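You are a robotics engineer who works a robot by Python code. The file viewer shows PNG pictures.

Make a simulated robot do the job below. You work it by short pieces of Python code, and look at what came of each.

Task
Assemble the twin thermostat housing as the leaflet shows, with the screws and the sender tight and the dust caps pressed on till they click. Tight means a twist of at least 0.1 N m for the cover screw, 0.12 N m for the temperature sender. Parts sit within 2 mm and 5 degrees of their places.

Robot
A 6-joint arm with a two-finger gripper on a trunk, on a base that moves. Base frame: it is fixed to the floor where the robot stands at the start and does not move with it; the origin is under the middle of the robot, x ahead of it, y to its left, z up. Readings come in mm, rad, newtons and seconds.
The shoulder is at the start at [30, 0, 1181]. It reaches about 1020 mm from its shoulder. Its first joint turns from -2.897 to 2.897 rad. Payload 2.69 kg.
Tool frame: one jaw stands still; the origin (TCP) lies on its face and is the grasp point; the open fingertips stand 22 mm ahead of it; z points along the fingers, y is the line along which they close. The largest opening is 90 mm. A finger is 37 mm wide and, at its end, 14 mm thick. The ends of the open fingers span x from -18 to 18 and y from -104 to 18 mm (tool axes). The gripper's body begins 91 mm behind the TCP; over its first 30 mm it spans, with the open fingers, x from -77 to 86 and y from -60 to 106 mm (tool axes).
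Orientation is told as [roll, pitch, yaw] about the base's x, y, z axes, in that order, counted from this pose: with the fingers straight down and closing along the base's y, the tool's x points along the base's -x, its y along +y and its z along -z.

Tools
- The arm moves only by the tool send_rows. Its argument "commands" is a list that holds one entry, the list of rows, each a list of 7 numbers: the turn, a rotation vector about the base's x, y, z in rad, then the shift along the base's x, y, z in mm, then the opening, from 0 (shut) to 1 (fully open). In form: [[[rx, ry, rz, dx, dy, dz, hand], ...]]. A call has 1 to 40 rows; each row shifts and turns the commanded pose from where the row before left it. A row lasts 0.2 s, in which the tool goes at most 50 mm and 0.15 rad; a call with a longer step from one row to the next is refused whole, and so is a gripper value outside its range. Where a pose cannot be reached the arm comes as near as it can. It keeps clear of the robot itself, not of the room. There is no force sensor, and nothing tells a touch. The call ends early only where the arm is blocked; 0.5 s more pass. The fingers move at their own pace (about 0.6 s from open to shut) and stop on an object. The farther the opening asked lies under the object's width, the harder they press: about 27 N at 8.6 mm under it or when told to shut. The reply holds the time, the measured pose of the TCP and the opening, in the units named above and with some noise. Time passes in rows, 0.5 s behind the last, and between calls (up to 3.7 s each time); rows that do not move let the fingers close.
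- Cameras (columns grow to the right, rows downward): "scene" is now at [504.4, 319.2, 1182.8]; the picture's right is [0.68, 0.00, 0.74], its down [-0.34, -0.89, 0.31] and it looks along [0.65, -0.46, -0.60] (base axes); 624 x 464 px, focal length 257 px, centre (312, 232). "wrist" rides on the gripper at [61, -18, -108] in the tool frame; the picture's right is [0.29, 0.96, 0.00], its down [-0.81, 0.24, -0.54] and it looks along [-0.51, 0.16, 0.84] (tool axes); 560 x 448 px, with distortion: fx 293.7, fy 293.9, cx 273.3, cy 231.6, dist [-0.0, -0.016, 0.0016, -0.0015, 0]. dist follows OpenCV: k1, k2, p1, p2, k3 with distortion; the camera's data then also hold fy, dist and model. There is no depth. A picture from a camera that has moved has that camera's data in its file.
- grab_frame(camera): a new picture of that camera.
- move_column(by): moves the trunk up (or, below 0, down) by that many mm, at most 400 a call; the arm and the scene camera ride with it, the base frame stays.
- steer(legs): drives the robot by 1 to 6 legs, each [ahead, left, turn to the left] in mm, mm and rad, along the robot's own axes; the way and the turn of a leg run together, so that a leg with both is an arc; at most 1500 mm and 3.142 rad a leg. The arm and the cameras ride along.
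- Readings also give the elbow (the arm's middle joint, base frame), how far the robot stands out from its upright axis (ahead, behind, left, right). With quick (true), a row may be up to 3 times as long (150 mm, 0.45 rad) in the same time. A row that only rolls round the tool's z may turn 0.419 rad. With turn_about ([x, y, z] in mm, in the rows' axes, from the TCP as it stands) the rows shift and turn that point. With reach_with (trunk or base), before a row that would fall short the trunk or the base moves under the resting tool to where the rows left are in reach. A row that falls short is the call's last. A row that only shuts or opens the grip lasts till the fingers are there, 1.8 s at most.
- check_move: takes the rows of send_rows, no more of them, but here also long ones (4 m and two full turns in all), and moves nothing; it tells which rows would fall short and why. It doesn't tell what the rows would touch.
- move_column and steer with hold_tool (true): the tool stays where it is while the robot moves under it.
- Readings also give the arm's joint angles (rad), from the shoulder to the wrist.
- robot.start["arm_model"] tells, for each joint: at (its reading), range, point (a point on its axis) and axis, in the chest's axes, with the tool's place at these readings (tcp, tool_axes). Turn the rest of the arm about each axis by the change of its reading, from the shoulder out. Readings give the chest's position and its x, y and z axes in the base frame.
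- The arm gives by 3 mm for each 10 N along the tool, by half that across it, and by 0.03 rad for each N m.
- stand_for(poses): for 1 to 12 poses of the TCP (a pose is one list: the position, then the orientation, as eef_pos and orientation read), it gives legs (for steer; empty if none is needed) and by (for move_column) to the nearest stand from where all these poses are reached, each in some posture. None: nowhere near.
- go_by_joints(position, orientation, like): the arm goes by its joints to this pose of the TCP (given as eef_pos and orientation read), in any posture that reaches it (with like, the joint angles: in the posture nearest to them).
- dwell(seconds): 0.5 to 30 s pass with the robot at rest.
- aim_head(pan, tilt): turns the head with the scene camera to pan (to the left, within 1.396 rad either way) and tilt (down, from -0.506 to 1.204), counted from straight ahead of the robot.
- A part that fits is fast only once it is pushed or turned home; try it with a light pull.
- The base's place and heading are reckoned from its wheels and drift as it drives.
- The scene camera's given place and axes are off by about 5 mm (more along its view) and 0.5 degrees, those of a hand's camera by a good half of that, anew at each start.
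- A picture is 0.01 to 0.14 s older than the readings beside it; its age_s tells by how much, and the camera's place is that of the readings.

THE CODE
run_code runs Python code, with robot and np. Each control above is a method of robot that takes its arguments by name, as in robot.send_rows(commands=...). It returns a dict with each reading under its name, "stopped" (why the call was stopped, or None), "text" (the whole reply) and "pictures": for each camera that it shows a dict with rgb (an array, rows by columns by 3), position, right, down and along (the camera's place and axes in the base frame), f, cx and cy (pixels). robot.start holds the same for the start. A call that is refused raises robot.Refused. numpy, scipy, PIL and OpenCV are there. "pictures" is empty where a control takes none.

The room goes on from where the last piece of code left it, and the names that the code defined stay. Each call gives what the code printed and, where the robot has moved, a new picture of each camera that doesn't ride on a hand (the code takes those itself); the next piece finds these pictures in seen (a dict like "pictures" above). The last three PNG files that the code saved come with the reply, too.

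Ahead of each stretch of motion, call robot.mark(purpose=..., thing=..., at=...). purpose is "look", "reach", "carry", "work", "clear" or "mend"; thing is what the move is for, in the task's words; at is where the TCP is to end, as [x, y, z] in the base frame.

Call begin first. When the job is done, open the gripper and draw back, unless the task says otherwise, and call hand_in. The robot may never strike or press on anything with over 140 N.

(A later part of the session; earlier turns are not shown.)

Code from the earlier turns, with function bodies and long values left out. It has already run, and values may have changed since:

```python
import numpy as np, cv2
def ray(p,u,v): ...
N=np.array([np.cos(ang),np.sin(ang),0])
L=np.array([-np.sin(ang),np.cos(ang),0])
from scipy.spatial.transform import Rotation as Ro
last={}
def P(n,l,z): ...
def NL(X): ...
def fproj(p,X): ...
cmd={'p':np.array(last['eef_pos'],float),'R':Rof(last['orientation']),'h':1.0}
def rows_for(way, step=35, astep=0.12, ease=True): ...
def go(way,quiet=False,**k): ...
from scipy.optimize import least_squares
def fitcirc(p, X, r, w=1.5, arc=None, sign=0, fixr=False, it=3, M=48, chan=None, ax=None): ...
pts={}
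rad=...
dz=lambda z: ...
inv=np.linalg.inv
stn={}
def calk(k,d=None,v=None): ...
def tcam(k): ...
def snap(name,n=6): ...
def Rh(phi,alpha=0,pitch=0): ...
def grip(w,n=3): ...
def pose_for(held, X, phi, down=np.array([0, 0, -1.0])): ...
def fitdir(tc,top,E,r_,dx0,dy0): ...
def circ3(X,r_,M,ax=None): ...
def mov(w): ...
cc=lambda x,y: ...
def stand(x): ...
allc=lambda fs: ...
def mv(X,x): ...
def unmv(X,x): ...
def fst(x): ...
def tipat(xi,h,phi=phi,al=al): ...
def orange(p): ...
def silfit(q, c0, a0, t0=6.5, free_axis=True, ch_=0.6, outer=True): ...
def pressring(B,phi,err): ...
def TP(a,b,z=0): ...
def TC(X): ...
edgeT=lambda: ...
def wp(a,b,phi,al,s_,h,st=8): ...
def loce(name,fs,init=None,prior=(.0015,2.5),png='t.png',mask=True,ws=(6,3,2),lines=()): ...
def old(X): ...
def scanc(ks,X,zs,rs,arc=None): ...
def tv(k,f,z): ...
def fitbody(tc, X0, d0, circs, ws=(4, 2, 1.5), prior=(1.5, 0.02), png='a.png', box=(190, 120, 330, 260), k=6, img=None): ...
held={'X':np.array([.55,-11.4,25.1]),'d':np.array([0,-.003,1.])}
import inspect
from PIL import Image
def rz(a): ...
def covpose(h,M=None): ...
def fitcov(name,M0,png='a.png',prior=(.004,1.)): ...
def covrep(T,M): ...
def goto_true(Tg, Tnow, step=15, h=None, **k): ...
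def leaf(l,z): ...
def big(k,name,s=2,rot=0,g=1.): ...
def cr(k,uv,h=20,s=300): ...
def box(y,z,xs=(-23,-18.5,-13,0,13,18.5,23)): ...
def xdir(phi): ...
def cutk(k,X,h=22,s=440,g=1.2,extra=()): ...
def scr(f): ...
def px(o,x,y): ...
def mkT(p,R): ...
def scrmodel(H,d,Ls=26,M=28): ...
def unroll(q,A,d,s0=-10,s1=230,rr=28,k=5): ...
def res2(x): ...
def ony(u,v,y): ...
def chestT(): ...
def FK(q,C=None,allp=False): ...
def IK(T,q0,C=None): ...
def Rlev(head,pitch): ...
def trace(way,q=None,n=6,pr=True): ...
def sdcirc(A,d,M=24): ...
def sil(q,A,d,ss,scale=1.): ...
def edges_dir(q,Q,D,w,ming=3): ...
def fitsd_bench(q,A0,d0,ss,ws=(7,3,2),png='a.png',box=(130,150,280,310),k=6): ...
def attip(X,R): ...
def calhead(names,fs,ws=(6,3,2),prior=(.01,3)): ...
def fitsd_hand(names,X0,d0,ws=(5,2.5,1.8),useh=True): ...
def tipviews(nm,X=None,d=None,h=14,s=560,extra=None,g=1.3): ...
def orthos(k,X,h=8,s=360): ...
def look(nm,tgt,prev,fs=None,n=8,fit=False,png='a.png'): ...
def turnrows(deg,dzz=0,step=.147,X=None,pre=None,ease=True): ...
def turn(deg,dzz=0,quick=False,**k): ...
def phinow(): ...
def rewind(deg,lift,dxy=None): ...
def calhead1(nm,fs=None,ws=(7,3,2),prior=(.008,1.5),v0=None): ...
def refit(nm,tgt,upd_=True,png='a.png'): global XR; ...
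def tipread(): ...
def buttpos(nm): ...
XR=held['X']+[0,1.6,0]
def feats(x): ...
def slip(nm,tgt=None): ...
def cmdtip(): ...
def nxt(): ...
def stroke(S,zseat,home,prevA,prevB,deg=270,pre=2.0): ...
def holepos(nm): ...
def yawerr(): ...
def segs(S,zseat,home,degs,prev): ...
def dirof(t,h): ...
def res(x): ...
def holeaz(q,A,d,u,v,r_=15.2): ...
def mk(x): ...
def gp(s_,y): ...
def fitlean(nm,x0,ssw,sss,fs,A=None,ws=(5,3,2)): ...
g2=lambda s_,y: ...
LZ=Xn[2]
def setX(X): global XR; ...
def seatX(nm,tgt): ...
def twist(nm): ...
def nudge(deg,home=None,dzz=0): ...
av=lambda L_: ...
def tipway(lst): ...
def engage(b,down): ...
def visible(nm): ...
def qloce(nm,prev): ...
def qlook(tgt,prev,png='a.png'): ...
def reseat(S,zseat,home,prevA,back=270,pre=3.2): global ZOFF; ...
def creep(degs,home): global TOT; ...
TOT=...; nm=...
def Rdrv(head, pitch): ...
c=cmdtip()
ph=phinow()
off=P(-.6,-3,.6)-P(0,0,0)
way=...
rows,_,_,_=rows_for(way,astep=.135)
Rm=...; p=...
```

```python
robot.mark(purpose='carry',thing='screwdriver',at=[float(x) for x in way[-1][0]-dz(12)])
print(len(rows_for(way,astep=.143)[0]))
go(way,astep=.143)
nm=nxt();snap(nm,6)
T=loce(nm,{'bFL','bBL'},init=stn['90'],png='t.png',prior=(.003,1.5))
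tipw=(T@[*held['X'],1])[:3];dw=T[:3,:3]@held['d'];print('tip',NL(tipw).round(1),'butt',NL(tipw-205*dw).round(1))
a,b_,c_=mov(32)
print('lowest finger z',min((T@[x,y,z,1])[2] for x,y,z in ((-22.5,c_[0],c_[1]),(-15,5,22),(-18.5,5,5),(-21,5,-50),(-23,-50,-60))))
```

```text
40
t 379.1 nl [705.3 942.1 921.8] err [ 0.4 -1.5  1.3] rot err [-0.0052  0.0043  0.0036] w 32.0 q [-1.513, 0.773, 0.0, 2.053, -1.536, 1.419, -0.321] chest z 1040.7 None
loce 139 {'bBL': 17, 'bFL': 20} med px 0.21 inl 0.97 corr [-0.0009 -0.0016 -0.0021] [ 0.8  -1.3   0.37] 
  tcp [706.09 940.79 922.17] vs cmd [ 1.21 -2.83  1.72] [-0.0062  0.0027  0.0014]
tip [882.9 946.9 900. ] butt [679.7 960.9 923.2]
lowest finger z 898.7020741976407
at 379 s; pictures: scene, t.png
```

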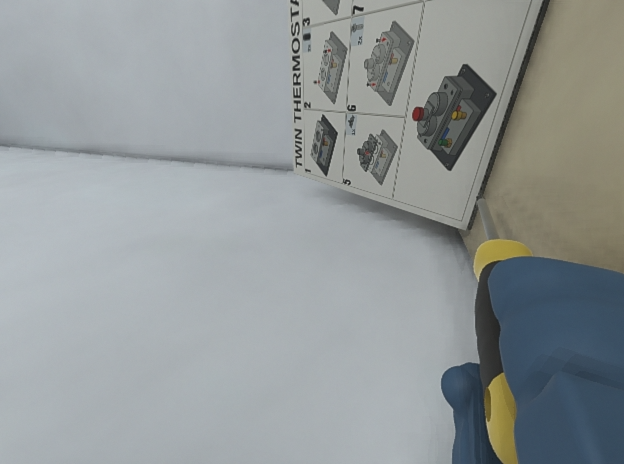

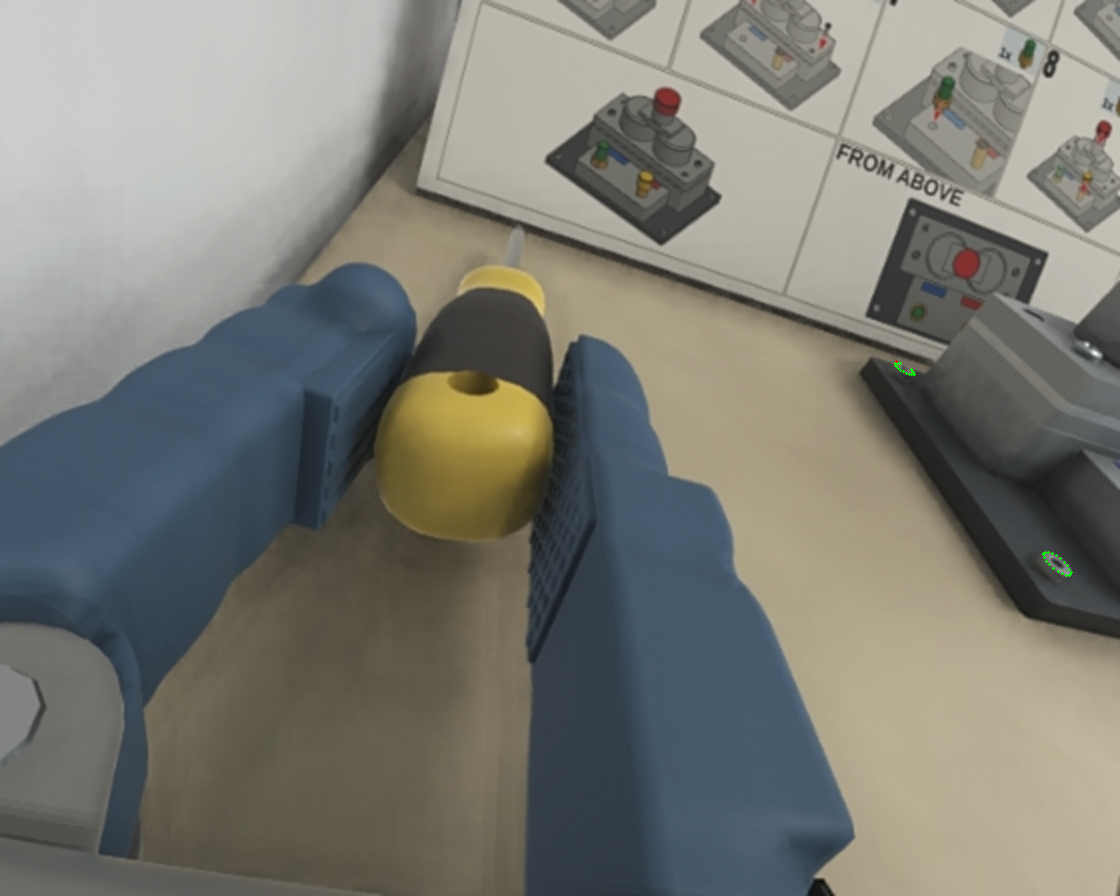

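```python
go([(cmd['p']-5*N-dz(14.3),None,None,5)])
robot.mark(purpose='clear',thing='screwdriver',at=[float(x) for x in cmd['p']+dz(45)])
grip(44,2)
nm=nxt();snap(nm,6);big('w'+nm,'a.png')
```

```text
t 380.7 nl [699.2 940.2 906.2] err [-0.7 -3.4  0. ] rot err [-0.0052  0.0043  0.0036] w 32.0 q [-1.527, 0.808, 0.0, 2.047, -1.527, 1.422, -0.291] chest z 1040.7 None
t 381.4 nl [699.5 940.5 908. ] err [-0.4 -3.1  1.8] rot err [-0.0063  0.0036  0.0026] w 43.9 q [-1.525, 0.805, 0.0, 2.047, -1.527, 1.421, -0.295] chest z 1040.8 None
at 381 s; pictures: scene, a.png
```

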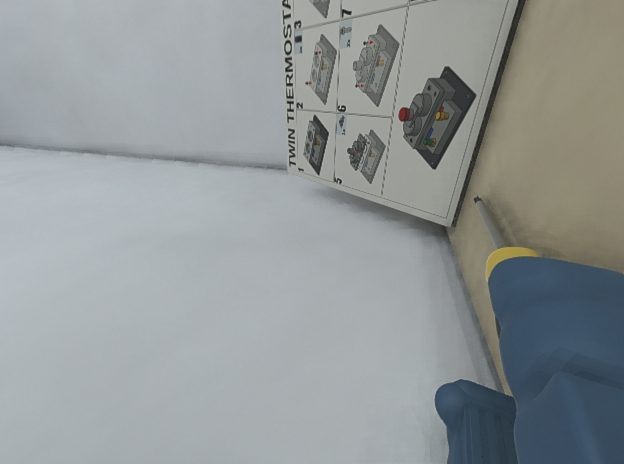

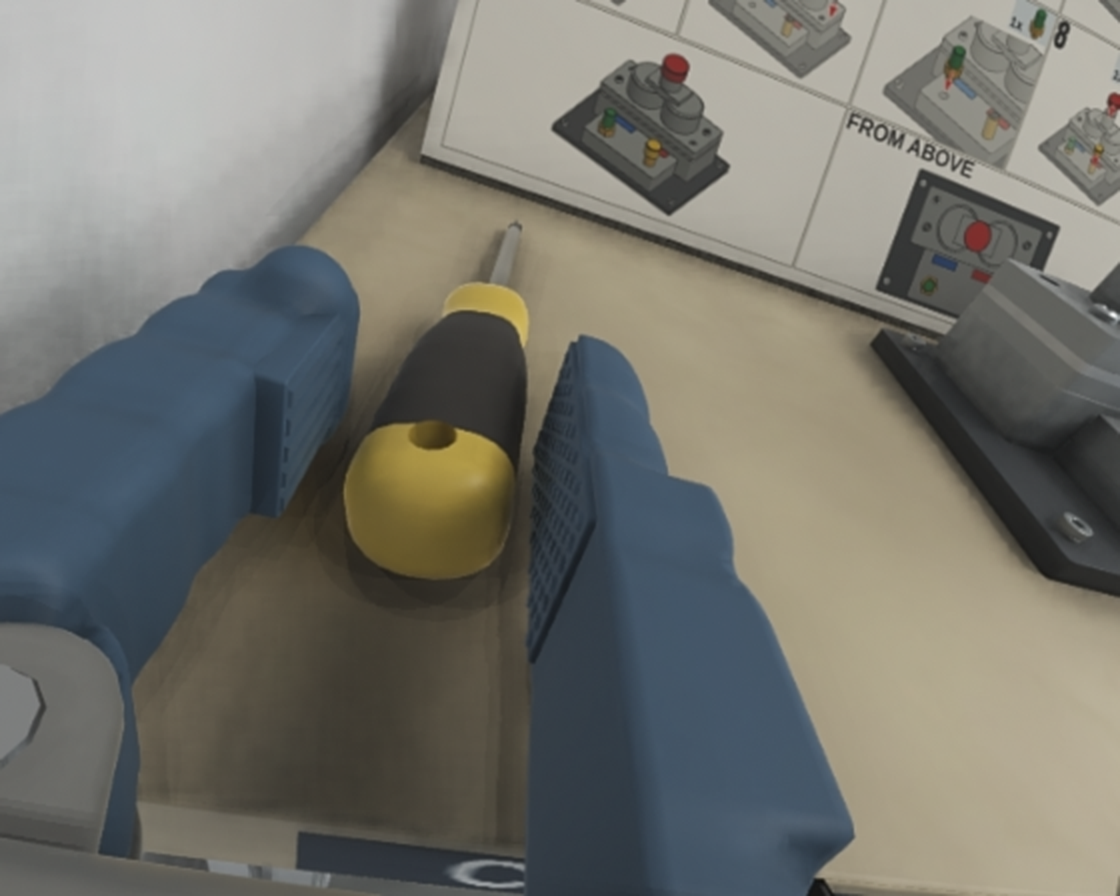

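```python
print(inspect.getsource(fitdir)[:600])
ks=['w82','w83','w75','w76','w78','w84','w70']
for k in ('78','84'):
    loce(k,{'h1','h2','yel','red'},init=stn['76'],mask=False,prior=(.0015,5),ws=(6,3,2),png=None)
X=pts['sndtop']
ex=lambda:[(circ3(X,7.6,24)[0],(255,0,0)),(circ3(X-dz(25),8,24)[0],(0,255,255)),(circ3(X-dz(25),13,24)[0],(0,0,255)),(circ3(np.r_[X[:2],892.6],13,24)[0],(255,255,0))]
Image.fromarray(np.vstack([np.hstack([cutk(k,X-dz(18),50,450,1.2,ex()) for k in ks[:3]]),np.hstack([cutk(k,X-dz(18),50,450,1.2,ex()) for k in ks[3:6]])])).save('a.png')
```

```text
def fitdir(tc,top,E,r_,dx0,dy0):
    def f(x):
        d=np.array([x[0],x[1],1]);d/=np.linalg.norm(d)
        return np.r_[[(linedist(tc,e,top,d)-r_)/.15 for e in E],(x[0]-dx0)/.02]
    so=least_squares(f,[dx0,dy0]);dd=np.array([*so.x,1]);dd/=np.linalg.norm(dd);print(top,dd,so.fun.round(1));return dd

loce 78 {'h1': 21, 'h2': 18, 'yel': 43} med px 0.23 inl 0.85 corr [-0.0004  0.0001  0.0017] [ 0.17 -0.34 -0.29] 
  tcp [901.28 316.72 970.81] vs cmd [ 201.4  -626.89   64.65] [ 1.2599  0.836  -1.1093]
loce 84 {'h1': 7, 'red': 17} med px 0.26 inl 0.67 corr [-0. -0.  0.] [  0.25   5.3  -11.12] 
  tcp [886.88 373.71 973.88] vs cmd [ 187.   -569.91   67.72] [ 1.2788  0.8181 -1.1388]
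at 381 s; pictures: a.png
```

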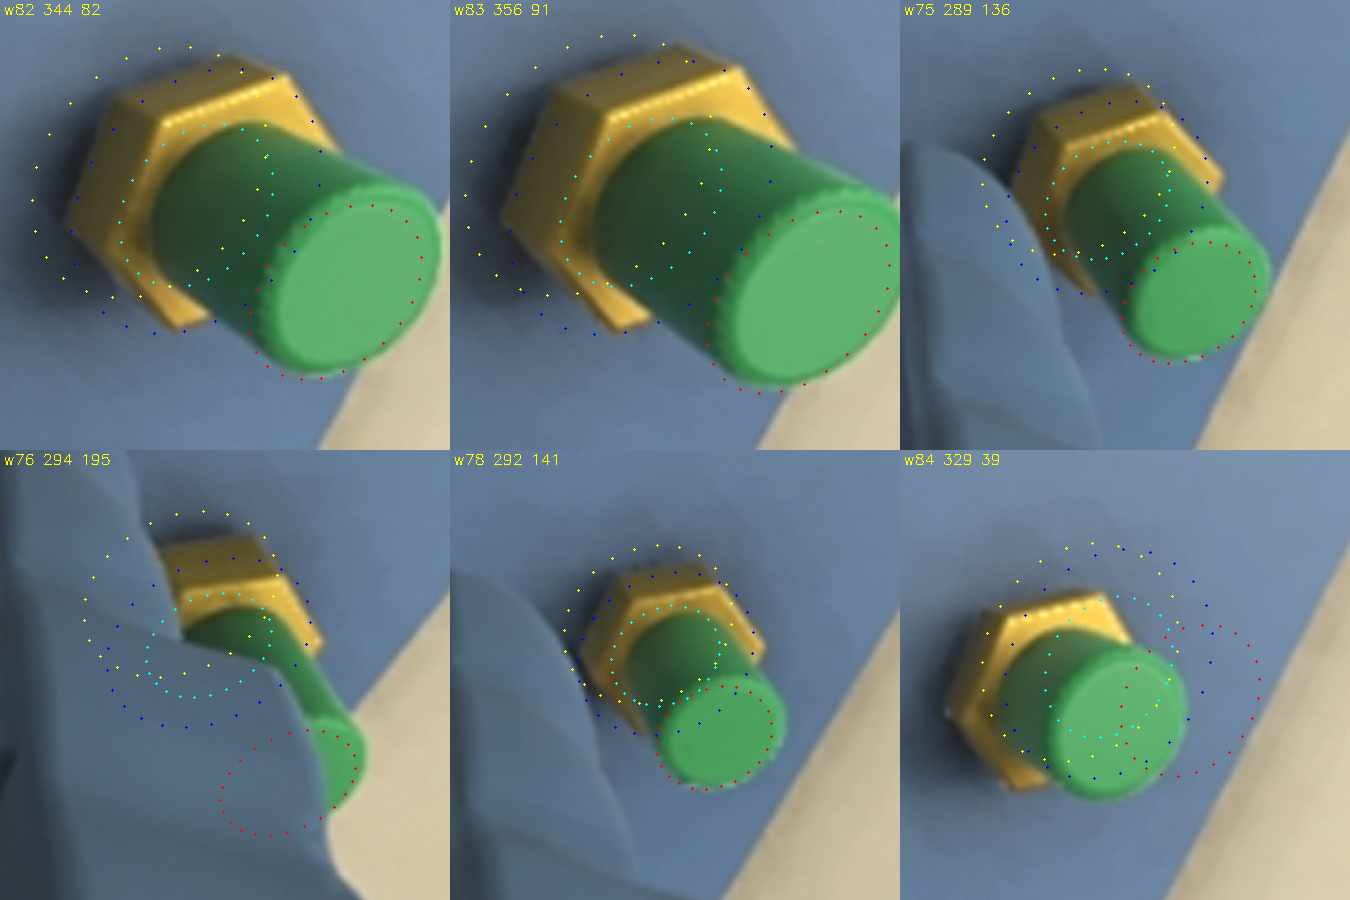

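```python
def px(o,x,y,s=4.5): return np.array([o[0]-.5+x/s,o[1]-.5+y/s])
O={'w82':(344,82),'w75':(289,136),'w78':(292,141),'w83':(356,91)}
V=[('w82',0,1,163,123),('w82',1,1,290,75),('w82',4,1,180,331),('w82',0,0,112,95),('w82',1,0,235,55),('w82',5,0,66,220),
   ('w75',0,1,165,148),('w75',1,1,263,110),('w75',2,1,324,178),('w75',0,0,140,115),('w75',1,0,235,80),
   ('w78',0,1,183,148),('w78',1,1,268,135),('w78',2,1,315,195),('w78',0,0,168,122),('w78',1,0,250,110),('w78',5,0,133,200)]
tops=[]
for k in ('w82','w83','w75','w78'):
    F=fitcirc(calk(k),pts['sndtop']-.8*N-.5*L,7.4,w=1.,sign=-1);tops.append((calk(k),*F['uv']));print(k,NL(F['X']).round(2),round(F['r'],2),round(F['rms'],2))
def res(x):
    c=P(x[0],x[1],0);ax=dz(1)+x[6]*N+x[7]*L;r=[]
    for k,i,t,u,v in V:
        a=x[3]-i*np.pi/3;z=x[4] if t else x[5];X=c+dz(905)+ax*(z-905)+x[2]*(np.cos(a)*N+np.sin(a)*L)
        r+=list(fproj(calk(k),X)[0]-px(O[k],u,v))
    for q,u,v in tops: r+=list(2*(fproj(q,c+dz(905)+ax*(x[8]-905))[0]-[u,v]))
    return np.r_[r,x[6:8]/.1]
so=least_squares(res,[852,309,12.5,-1.,906,897,0,0,928]);print(so.x.round(3),np.abs(so.fun).round(1))
```

```text
w82 [851.05 307.4  928.18] 6.94 0.07
w83 [851.15 307.41 928.18] 6.93 0.07
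w75 [851.52 307.61 928.18] 7.02 0.11
w78 [851.   307.08 928.18] 7.72 0.22
[852.004 307.218  12.271  -0.357 907.823 898.135  -0.025   0.006 928.465] [0.6 0.5 0.6 0.  0.7 0.5 0.4 0.1 0.3 0.6 0.3 0.  0.3 0.1 0.8 0.7 0.3 0.7 0.3 0.1 0.2 0.2 0.2 1.1 0.8 0.2 0.3 0.3 0.2 0.8 0.2 0.2 0.3 0.1 0.4 0.3 0.1 0.1 1.4 0.2 1.4 0.6 0.3 0.1]
at 381 s; pictures: none, as the robot has not moved
```

```python
tc=tcam('w76')
def onx(u,v,x):
    o,d=ray(tc,u/2,v/2);return (o+d*(x-o[0])/d[0]).round(1)
print('w=17.7')
for uv in ((436,287),(400,302),(362,308),(335,322),(270,345),(240,368),(160,400),(120,422),(50,447),(0,476)): print(uv,onx(*uv,10),onx(*uv,15),onx(*uv,20))
big('w76','a.png');big('s89','b.png',g=1.5);big('s76','c.png',g=1.6)
print(NL(pts['snd']-pts['boreL']),NL(pts['snd']-pts['spig']))
```

```text
w=17.7
(436, 287) [ 10.  -34.7  46.4] [ 15.  -33.2  31.2] [ 20.  -31.7  16. ]
(400, 302) [ 10.  -40.3  28.5] [ 15.  -38.3  15. ] [ 20.  -36.3   1.6]
(362, 308) [ 10.  -46.6  18.5] [ 15.  -43.9   6. ] [ 20.  -41.3  -6.4]
(335, 322) [ 10.  -49.    7.4] [ 15.  -46.2  -4. ] [ 20.  -43.3 -15.3]
(270, 345) [ 10.  -55.2  -9.7] [ 15.  -51.7 -19.3] [ 20.  -48.2 -29. ]
(240, 368) [ 10.  -55.9 -20.1] [ 15.  -52.3 -28.7] [ 20.  -48.8 -37.4]
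(160, 400) [ 10.  -60.7 -34.2] [ 15.  -56.6 -41.5] [ 20.  -52.6 -48.7]
(120, 422) [ 10.  -61.9 -41.2] [ 15.  -57.8 -47.8] [ 20.  -53.6 -54.4]
(50, 447) [ 10.  -65.3 -49. ] [ 15.  -60.8 -54.8] [ 20.  -56.3 -60.6]
(0, 476) [ 10.  -66.2 -55.5] [ 15.  -61.6 -60.6] [ 20.  -57.  -65.8]
[-77.83342355  11.36057719 -15.85008682] [ -76.88600056   42.39412485 -101.07459931]
at 381 s; pictures: a.png, b.png, c.png
```

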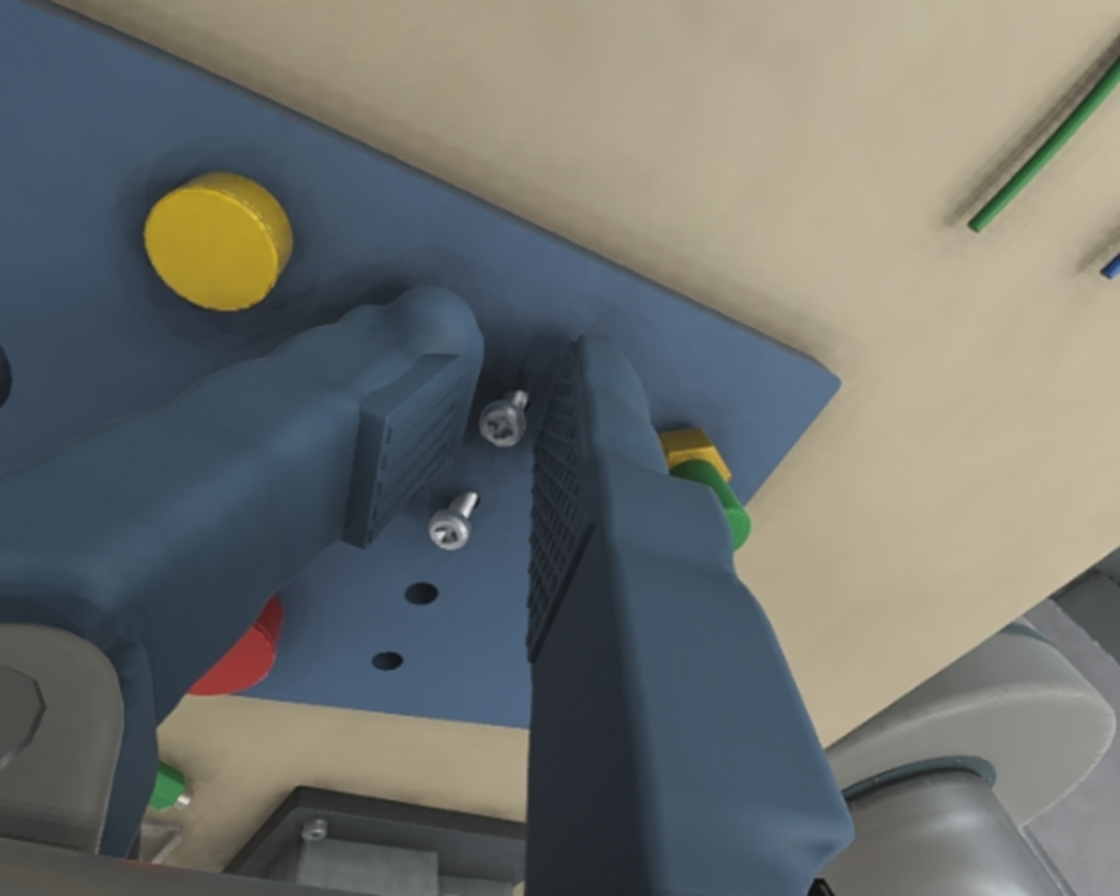

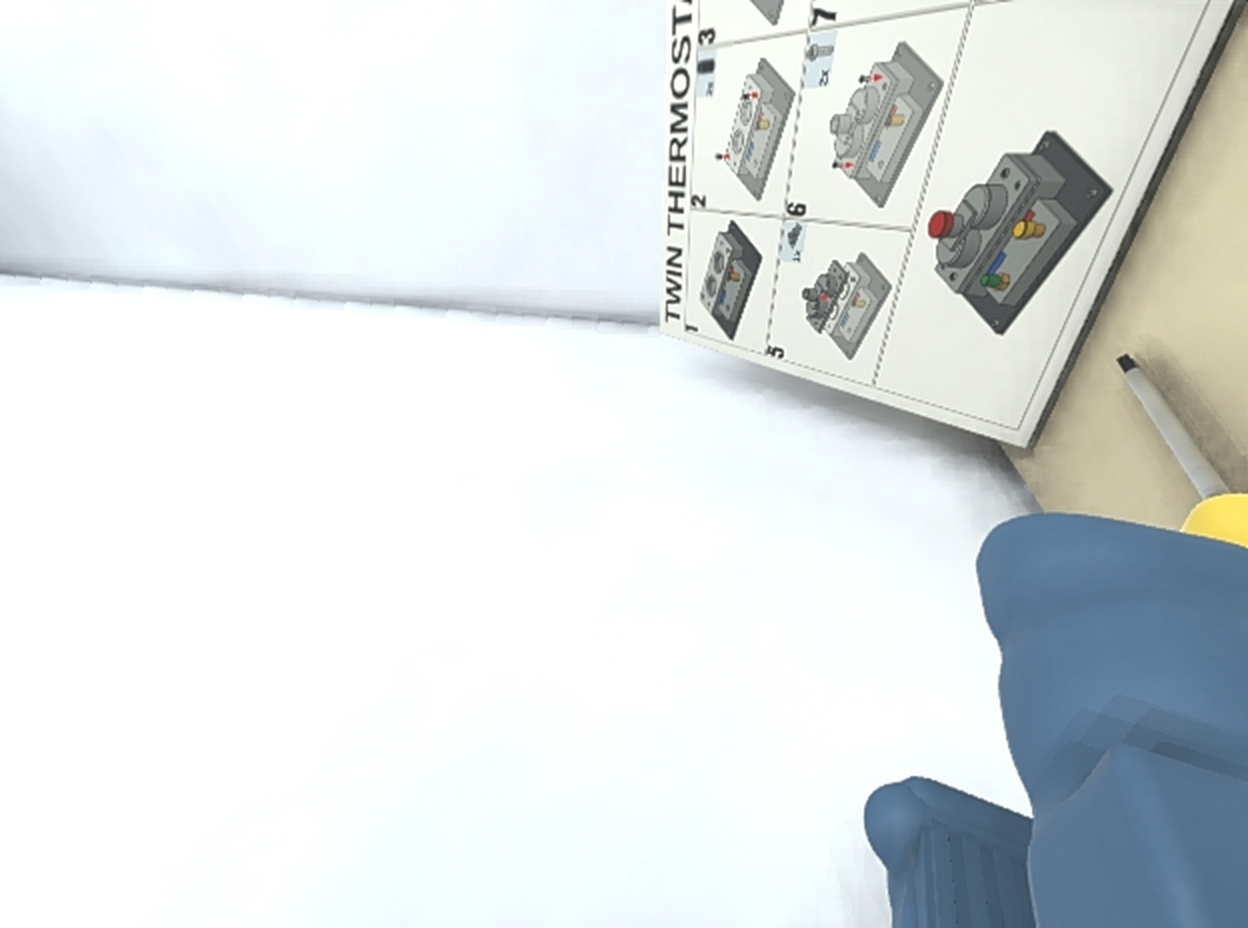

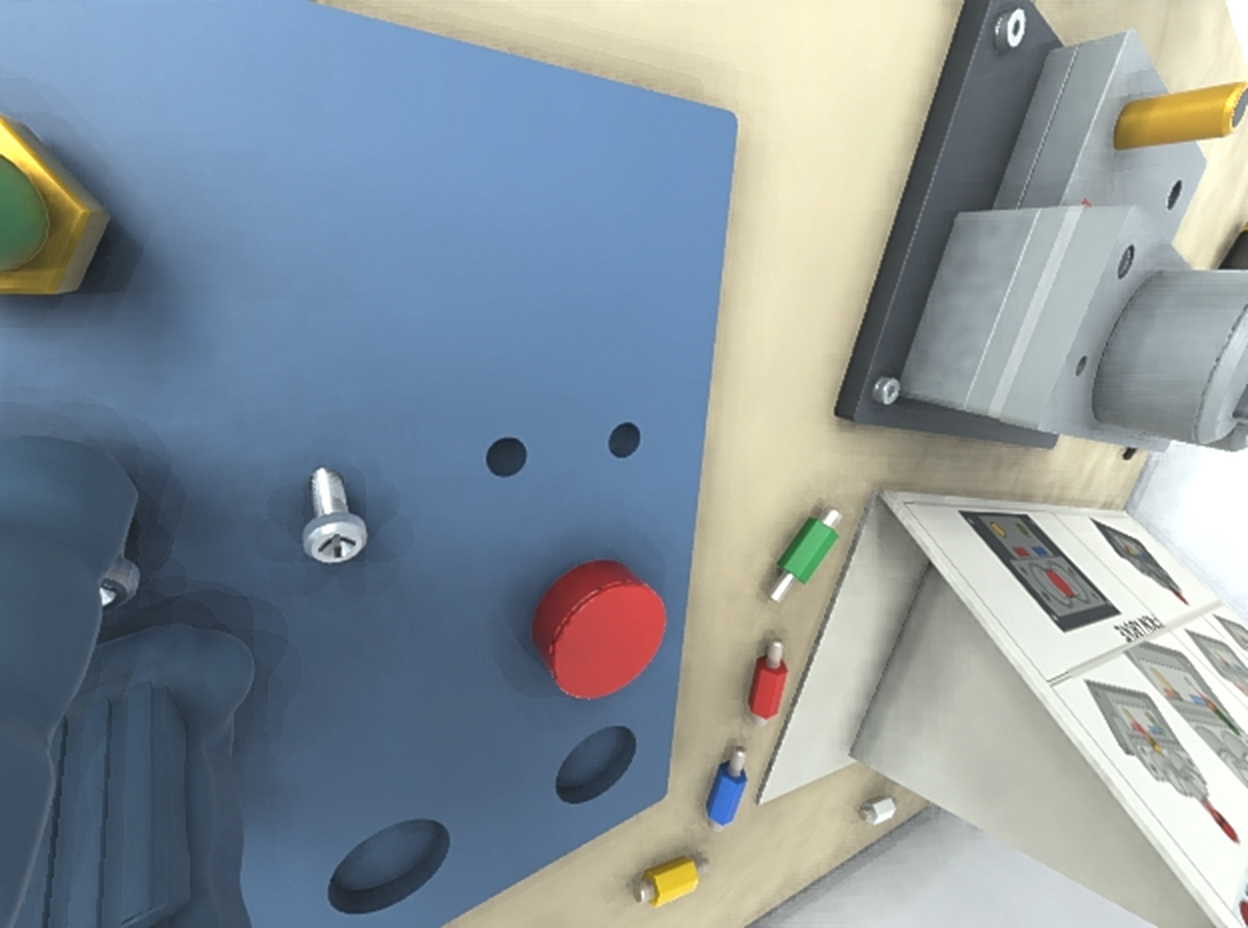

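```python
ST=P(851.4,307.4,928.4);PH=48
Tg=mkT(np.r_[ST[:2],931.0]-Rh(PH)@np.array([0,-1.5-8.2-1.2,0]),Rh(PH))
e=P(1.6,-1.8,-.5)-P(0,0,0)
pc=Tg[:3,3]-e;p0=cmd['p'].copy()
way=[(p0+dz(40)-2*L-4*N,None,None,20),(P(700,850,1020),Rlev(-8,55),24/90,36),(P(735,700,1030),Rh(122),None,42),(P(800,480,1012),Rh(75),None,46),(pc+dz(48),Rh(PH),None,44),(pc+dz(27),None,None,14)]
qs=trace([(w[0],cmd['R'] if i==0 else (Rh(PH) if w[1] is None else w[1])) for i,w in enumerate(way)],n=1)
print(len(rows_for(way,astep=.135)[0]))
robot.mark(purpose='reach',thing='temperature sender',at=[float(x) for x in pc])
go(way,astep=.135)
nm=nxt();snap(nm,6)
pts['q1']=np.r_[pts['s1'][:2],892.6];pts['q2']=np.r_[pts['s2'][:2],892.6];rad['q1']=rad['q2']=(3.3,1)
T=loce(nm,{'h1','h2','yel','red','q1','q2'},init=stn['82'],mask=False,prior=(.0015,5),ws=(6,3,2),png='a.png')
print('top in tool',(inv(T)@[*ST,1])[:3].round(2))
```

```text
[696. 942. 946.] [-1.53  0.72  0.    2.06 -1.51  1.43 -0.36] elbow [ 452.  786. 1319.] wrist [461. 955. 983.]  
[ 700.  850. 1020.] [-1.26  0.15  0.    2.16 -0.81  0.89 -1.21] elbow [ 467.  581. 1437.] wrist [ 565.  869. 1215.]  
[ 735.  700. 1030.] [-0.63 -0.01  0.    2.18  0.    0.97 -1.51] elbow [ 465.  509. 1447.] wrist [ 735.  700. 1268.]  
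[ 800.  480. 1012.] [ 0.01  0.01  0.    2.22  0.    0.92 -1.33] elbow [ 479.  488. 1447.] wrist [ 800.  480. 1250.]  
[842. 316. 980.] [ 0.39  0.22  0.    2.05  0.    0.87 -1.24] elbow [ 555.  438. 1428.] wrist [ 842.  316. 1218.]  
[842. 316. 958.] [ 0.39  0.26  0.    2.07  0.    0.82 -1.24] elbow [ 566.  434. 1424.] wrist [ 842.  316. 1197.]  
31
t 388.7 nl [841.5 312.4 956.3] err [-0.2 -4.1 -2.2] rot err [0.    0.    0.011] w 23.9 q [0.398, 0.246, 0.0, 2.08, -0.002, 0.813, -1.255] chest z 1040.3 None
loce 141 {'h2': 14, 'q1': 20, 'red': 60} med px 0.14 inl 0.91 corr [ 0.     -0.      0.0001] [ 1.23 -0.32  0.98] 
  tcp [842.69 312.05 957.28] vs cmd [ 0.99 -4.44 -1.22] [ 0.     -0.      0.0112]
top in tool [-2.26 -9.62 28.88]
at 389 s; pictures: scene, a.png
```

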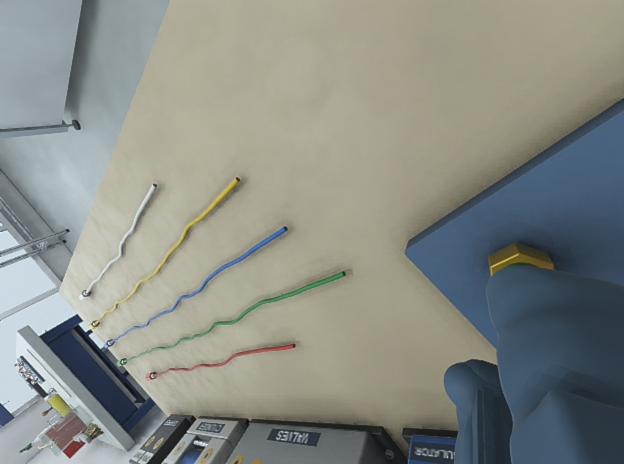

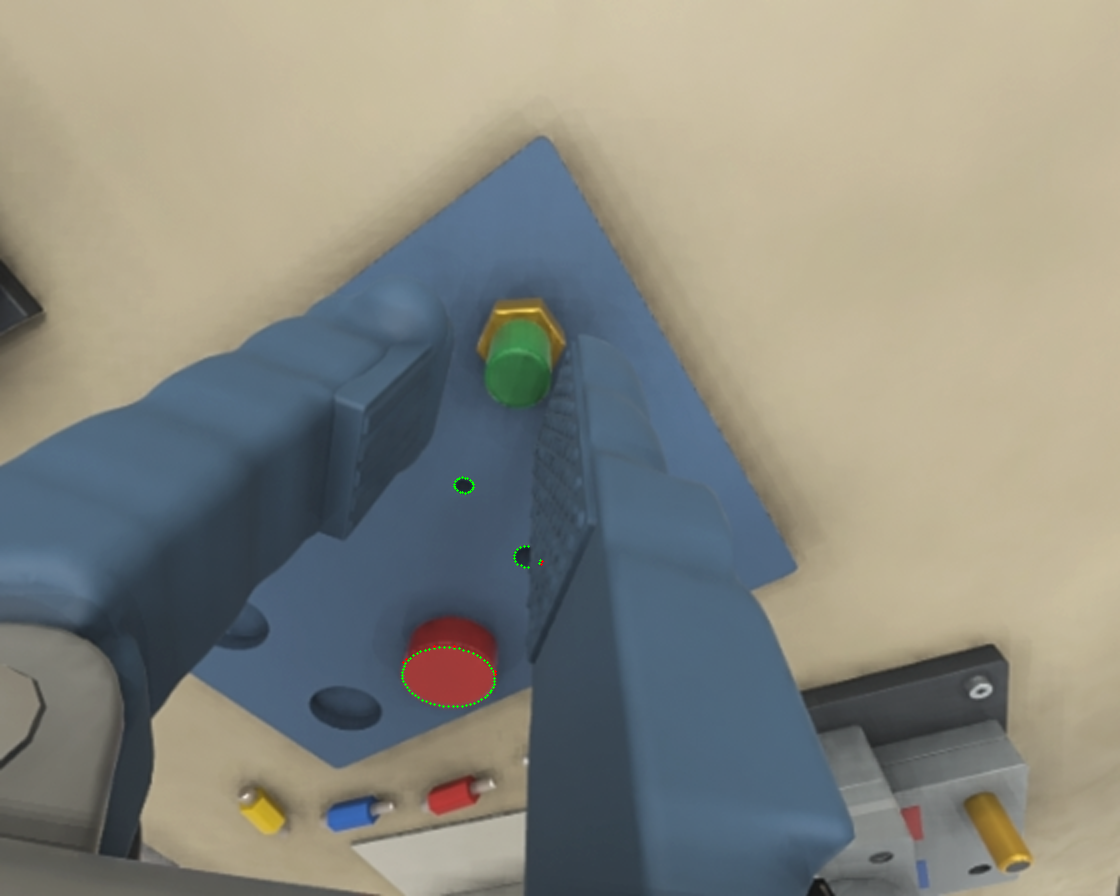

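```python
import inspect
big('w141','a.png',2);big('s141','b.png',2)
print(NL(T[:3,3]),NL(Tg[:3,3]),NL(ST))
print(T[:3,:3].round(3),Tg[:3,:3].round(3))
for w in [10,15,16.4,20,24,26]: print(w,[a.round(1) for a in mov(w)])
```

```text
[842.68664307 312.05440893 957.2830448 ] [843.2997214  314.69352361 931.        ] [851.4 307.4 928.4]
[[-0.863 -0.505  0.   ]
 [-0.505  0.863  0.   ]
 [-0.     0.    -1.   ]] [[-0.869 -0.495  0.   ]
 [-0.495  0.869  0.   ]
 [ 0.     0.    -1.   ]]
10 [array([-12.4,   8.1]), array([-26.8, -31.5]), array([-23.8,   3.2])]
15 [array([-17.5,   9.9]), array([-29.8, -30.4]), array([-28.6,   4.4])]
16.4 [array([-19. ,  10.4]), array([-30.6, -30.1]), array([-30. ,   4.7])]
20 [array([-22.6,  11.5]), array([-32.7, -29.4]), array([-33.4,   5.4])]
24 [array([-26.7,  12.5]), array([-35.1, -28.8]), array([-37.2,   5.9])]
26 [array([-28.8,  12.9]), array([-36.3, -28.5]), array([-39.2,   6.2])]
at 389 s; pictures: a.png, b.png
```

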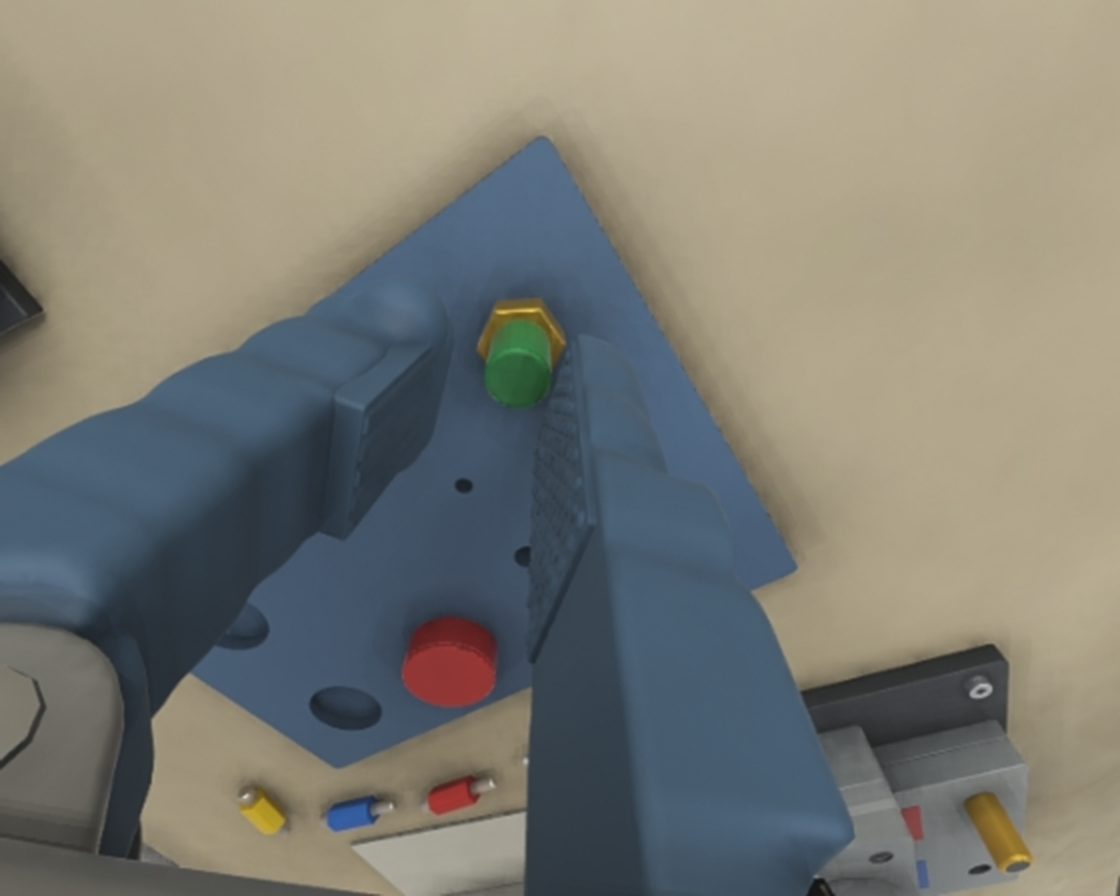

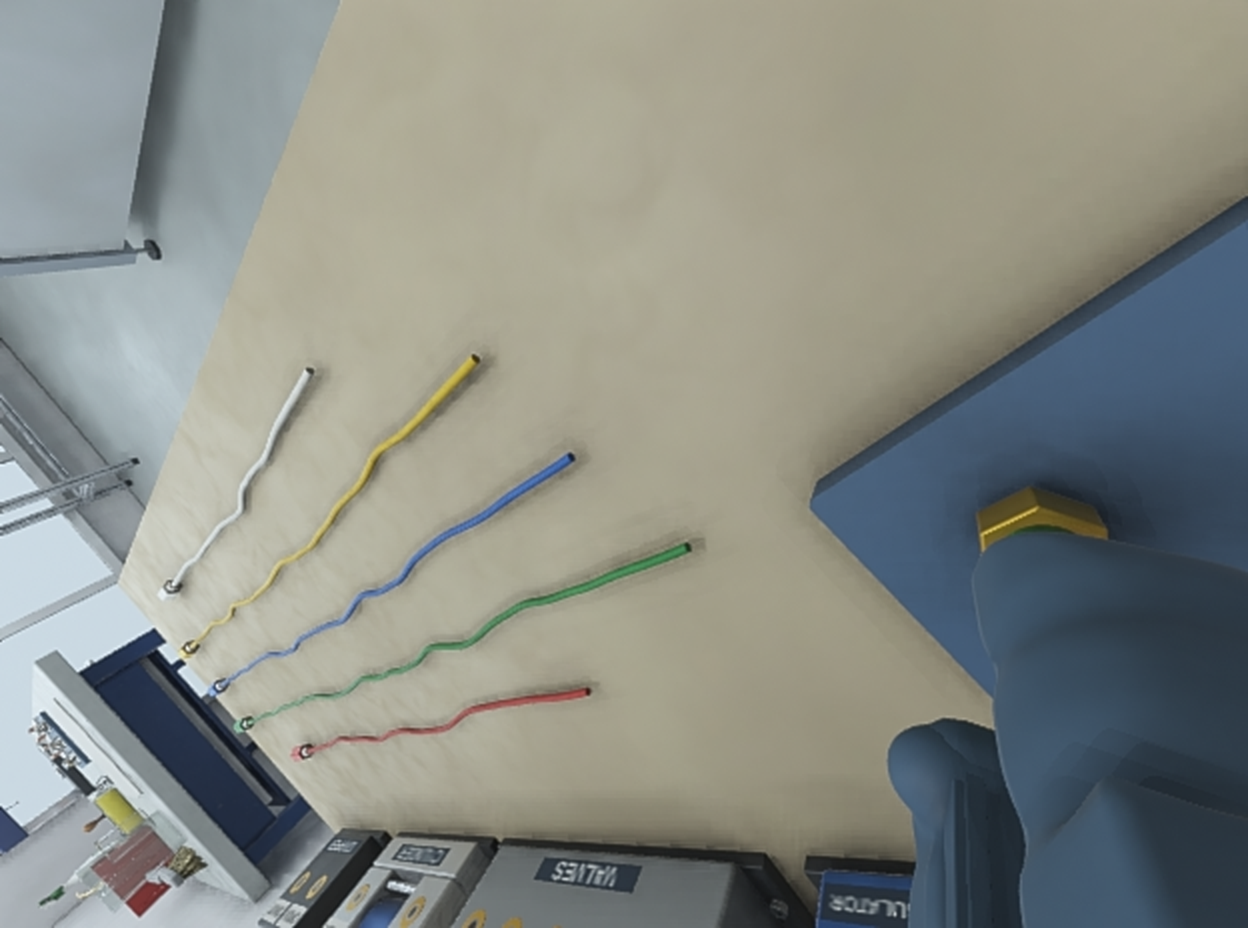

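```python
robot.mark(purpose='reach',thing='temperature sender',at=[float(a) for a in Tg[:3,3]])
dp=Tg[:3,3]-T[:3,3]
p0=cmd['p'].copy()
go([(p0+np.r_[dp[:2],-4],None,None,8),(p0+dp,None,None,10)])
nm=nxt();snap(nm);stn[nm]=stn['141'].copy()
T=loce(nm,{'h1','h2','q1','q2','red'},mask=False,prior=(.0015,5))
print('sender top in tool',(np.linalg.inv(T)@[*ST,1])[:3].round(2))
big('w'+nm,'a.png',2)
```

```text
t 389.9 nl [843.5 315.5 932. ] err [ 1.2 -3.7 -0.2] rot err [0.0017 0.001  0.011 ] w 23.9 q [0.391, 0.288, 0.0, 2.107, 0.0, 0.747, -1.25] chest z 1040.2 None
loce 142 {'h2': 15, 'q1': 20, 'red': 60} med px 0.22 inl 0.86 corr [-0.      0.      0.0001] [ 0.17 -0.47 -0.36] 
  tcp [843.66 315.   931.64] vs cmd [ 1.34 -4.13 -0.58] [0.0017 0.001  0.0112]
sender top in tool [  0.59 -10.84   3.22]
at 390 s; pictures: scene, t.png, a.png
```

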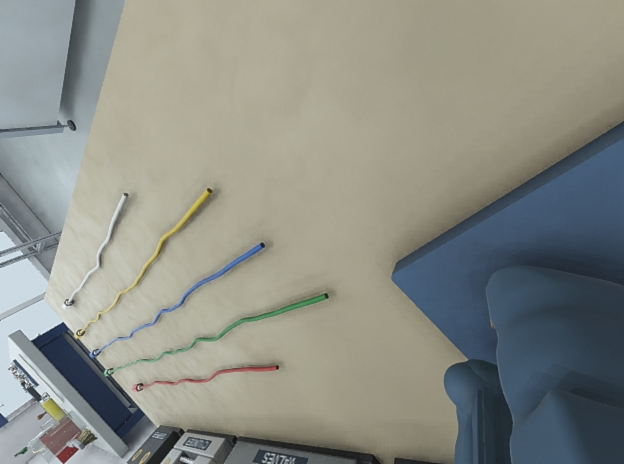

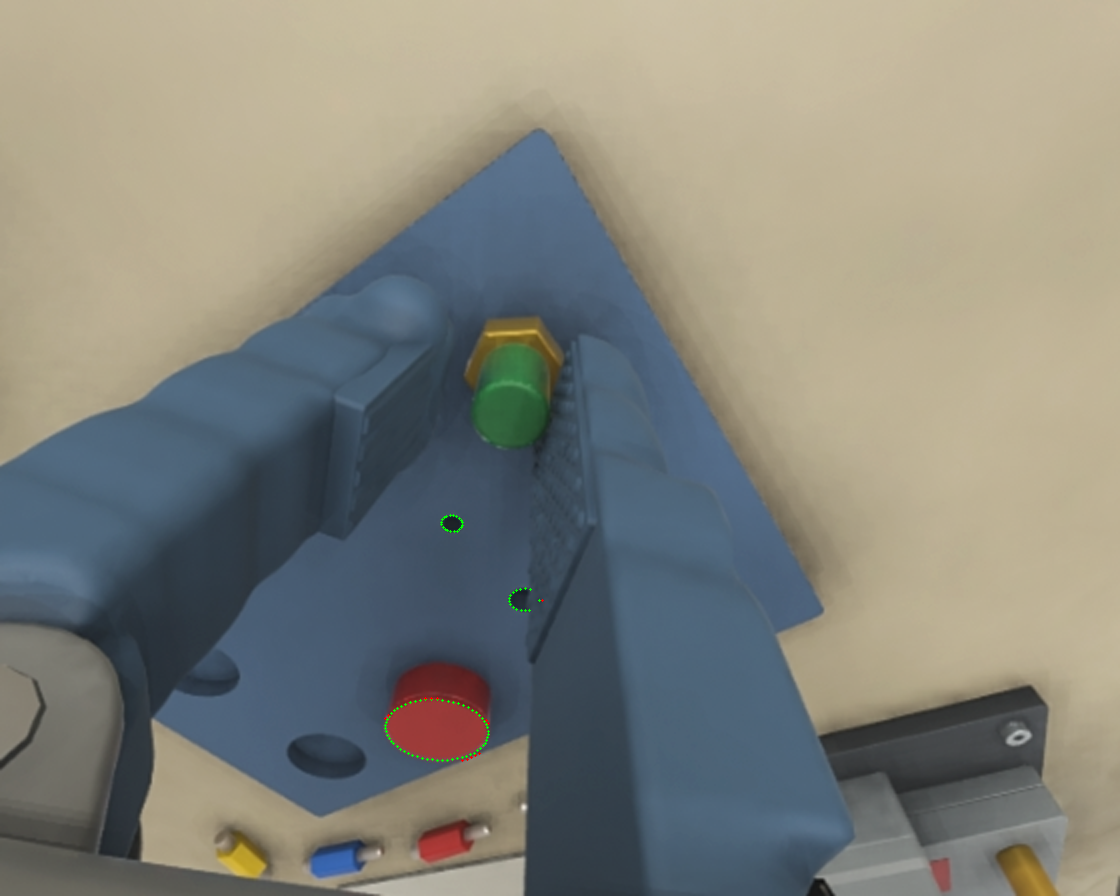

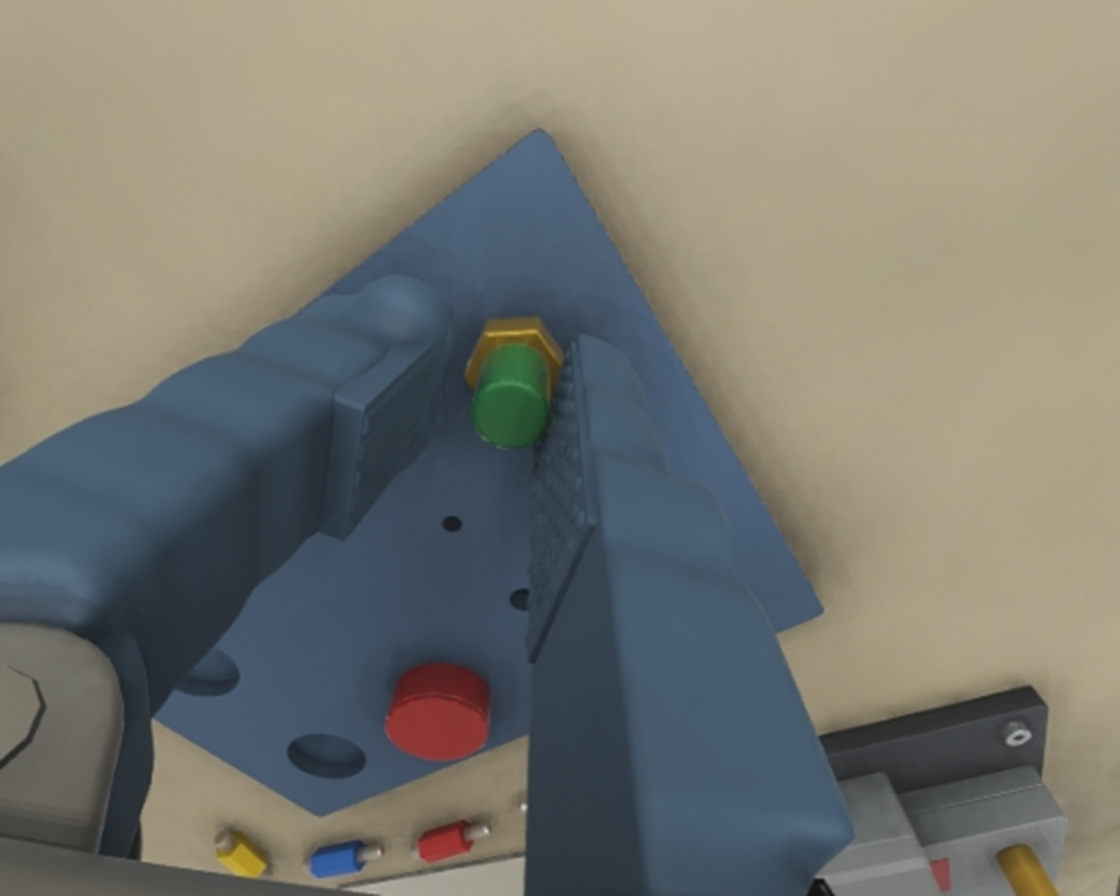

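```python
grip(5,3)
nm=nxt();snap(nm);stn[nm]=stn['142'].copy()
T=loce(nm,{'h1','h2','q1','q2','red'},mask=False,prior=(.0015,5),png=None)
big('w'+nm,'a.png',2)
```

```text
t 391.1 nl [843.6 315.4 931.8] err [ 1.3 -3.7 -0.4] rot err [0.0017 0.001  0.011 ] w 15.3 q [0.391, 0.288, 0.0, 2.105, 0.0, 0.747, -1.25] chest z 1040.3 None
loce 143 {'h2': 15, 'q1': 20, 'red': 60} med px 0.18 inl 0.86 corr [-0.0001  0.      0.0001] [-0.06 -0.4  -0.19] 
  tcp [843.56 315.   931.61] vs cmd [ 1.25 -4.13 -0.6 ] [0.0017 0.001  0.0111]
at 391 s; pictures: scene, a.png
```

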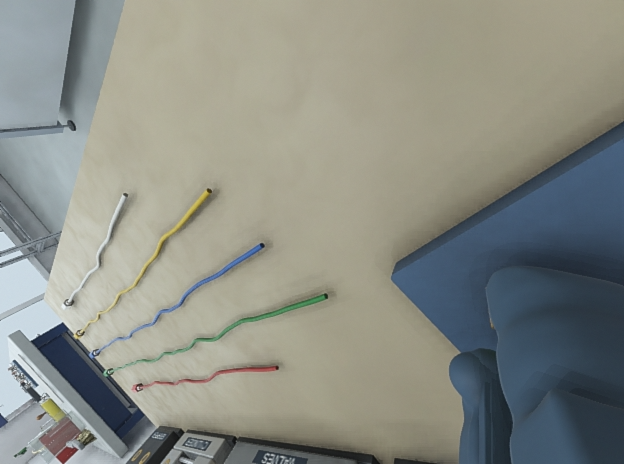

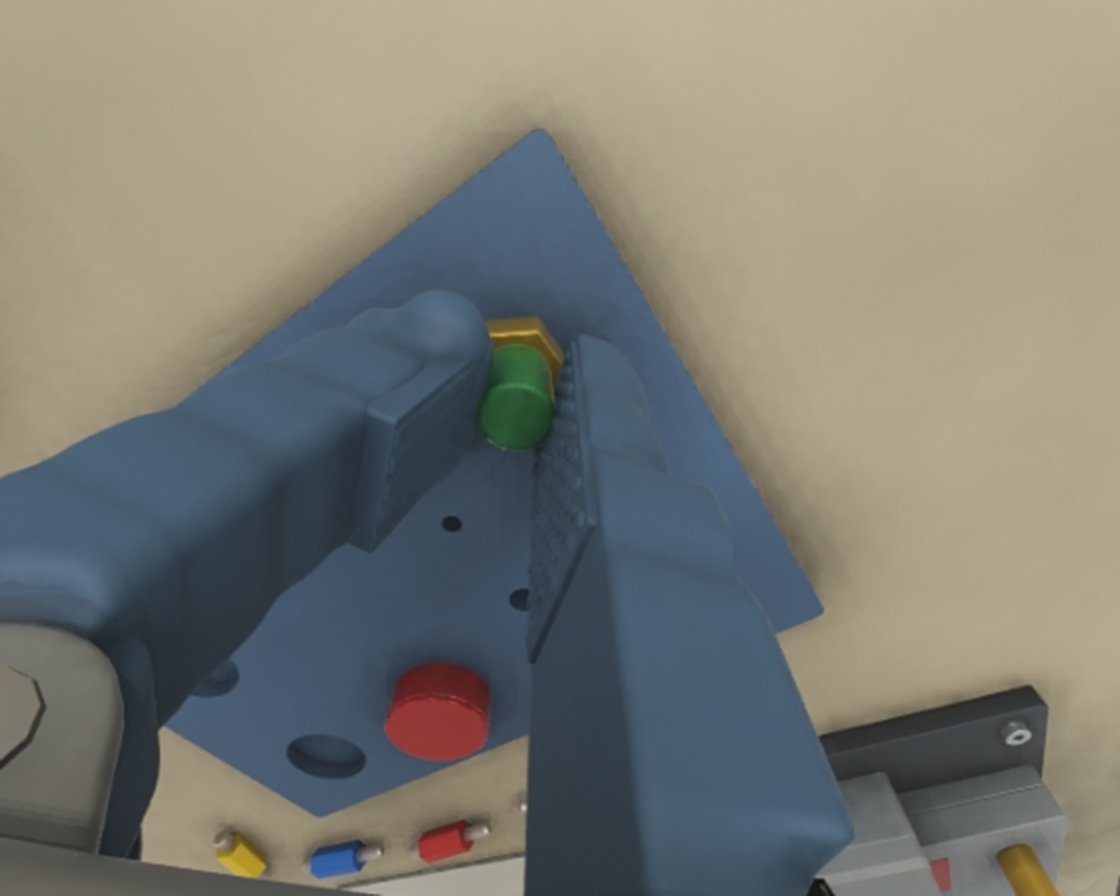

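```python
held={'X':np.array([0.5,-9.7,45.5]),'d':np.array([0,0,1.])}
pg,Rg=pose_for(held,pts['snd']+dz(12),48)
off=P(-1,-3,0)-P(0,0,0)
pg_c=pg-off
print(NL(pg),NL(pg_c))
p0=cmd['p'].copy();g=NL(pg_c)
way=[(p0+dz(24),None,None,12),(P(800,420,1005),None,None,40),(P(g[0],640,1008),None,None,45),(P(g[0],g[1]-4,995),None,None,25),(pg_c,None,None,12)]
rows,_,_,_=rows_for(way)
print(len(rows),robot.check_move(commands=[rows])['text'][:300])
robot.mark(purpose='carry',thing='temperature sender',at=[float(a) for a in pg])
go(way)
nm=nxt();snap(nm)
T=loce(nm,{'bFL','bFR','stub','cdL','spig','bBL'},prior=(.002,3))
big('w'+nm,'a.png',2)
```

```text
[739.99802894 693.84284777 972.33198944] [740.99802894 696.84284777 972.33198944]
16 every row is in reach
t 395.5 nl [742.1 692.6 972.1] err [ 1.1 -4.2 -0.2] rot err [0.   0.   0.01] w 15.3 q [-0.609, 0.07, 0.0, 2.269, 0.0, 0.803, -0.25] chest z 1040.3 None
loce 144 {'stub': 11} med px 0.09 inl 1.00 corr [-0.      0.     -0.0001] [-1.87  1.39  0.91] 
  tcp [740.22 694.   973.01] vs cmd [-0.78 -2.85  0.68] [-0.    0.    0.01]
at 395 s; pictures: scene, t.png, a.png
```

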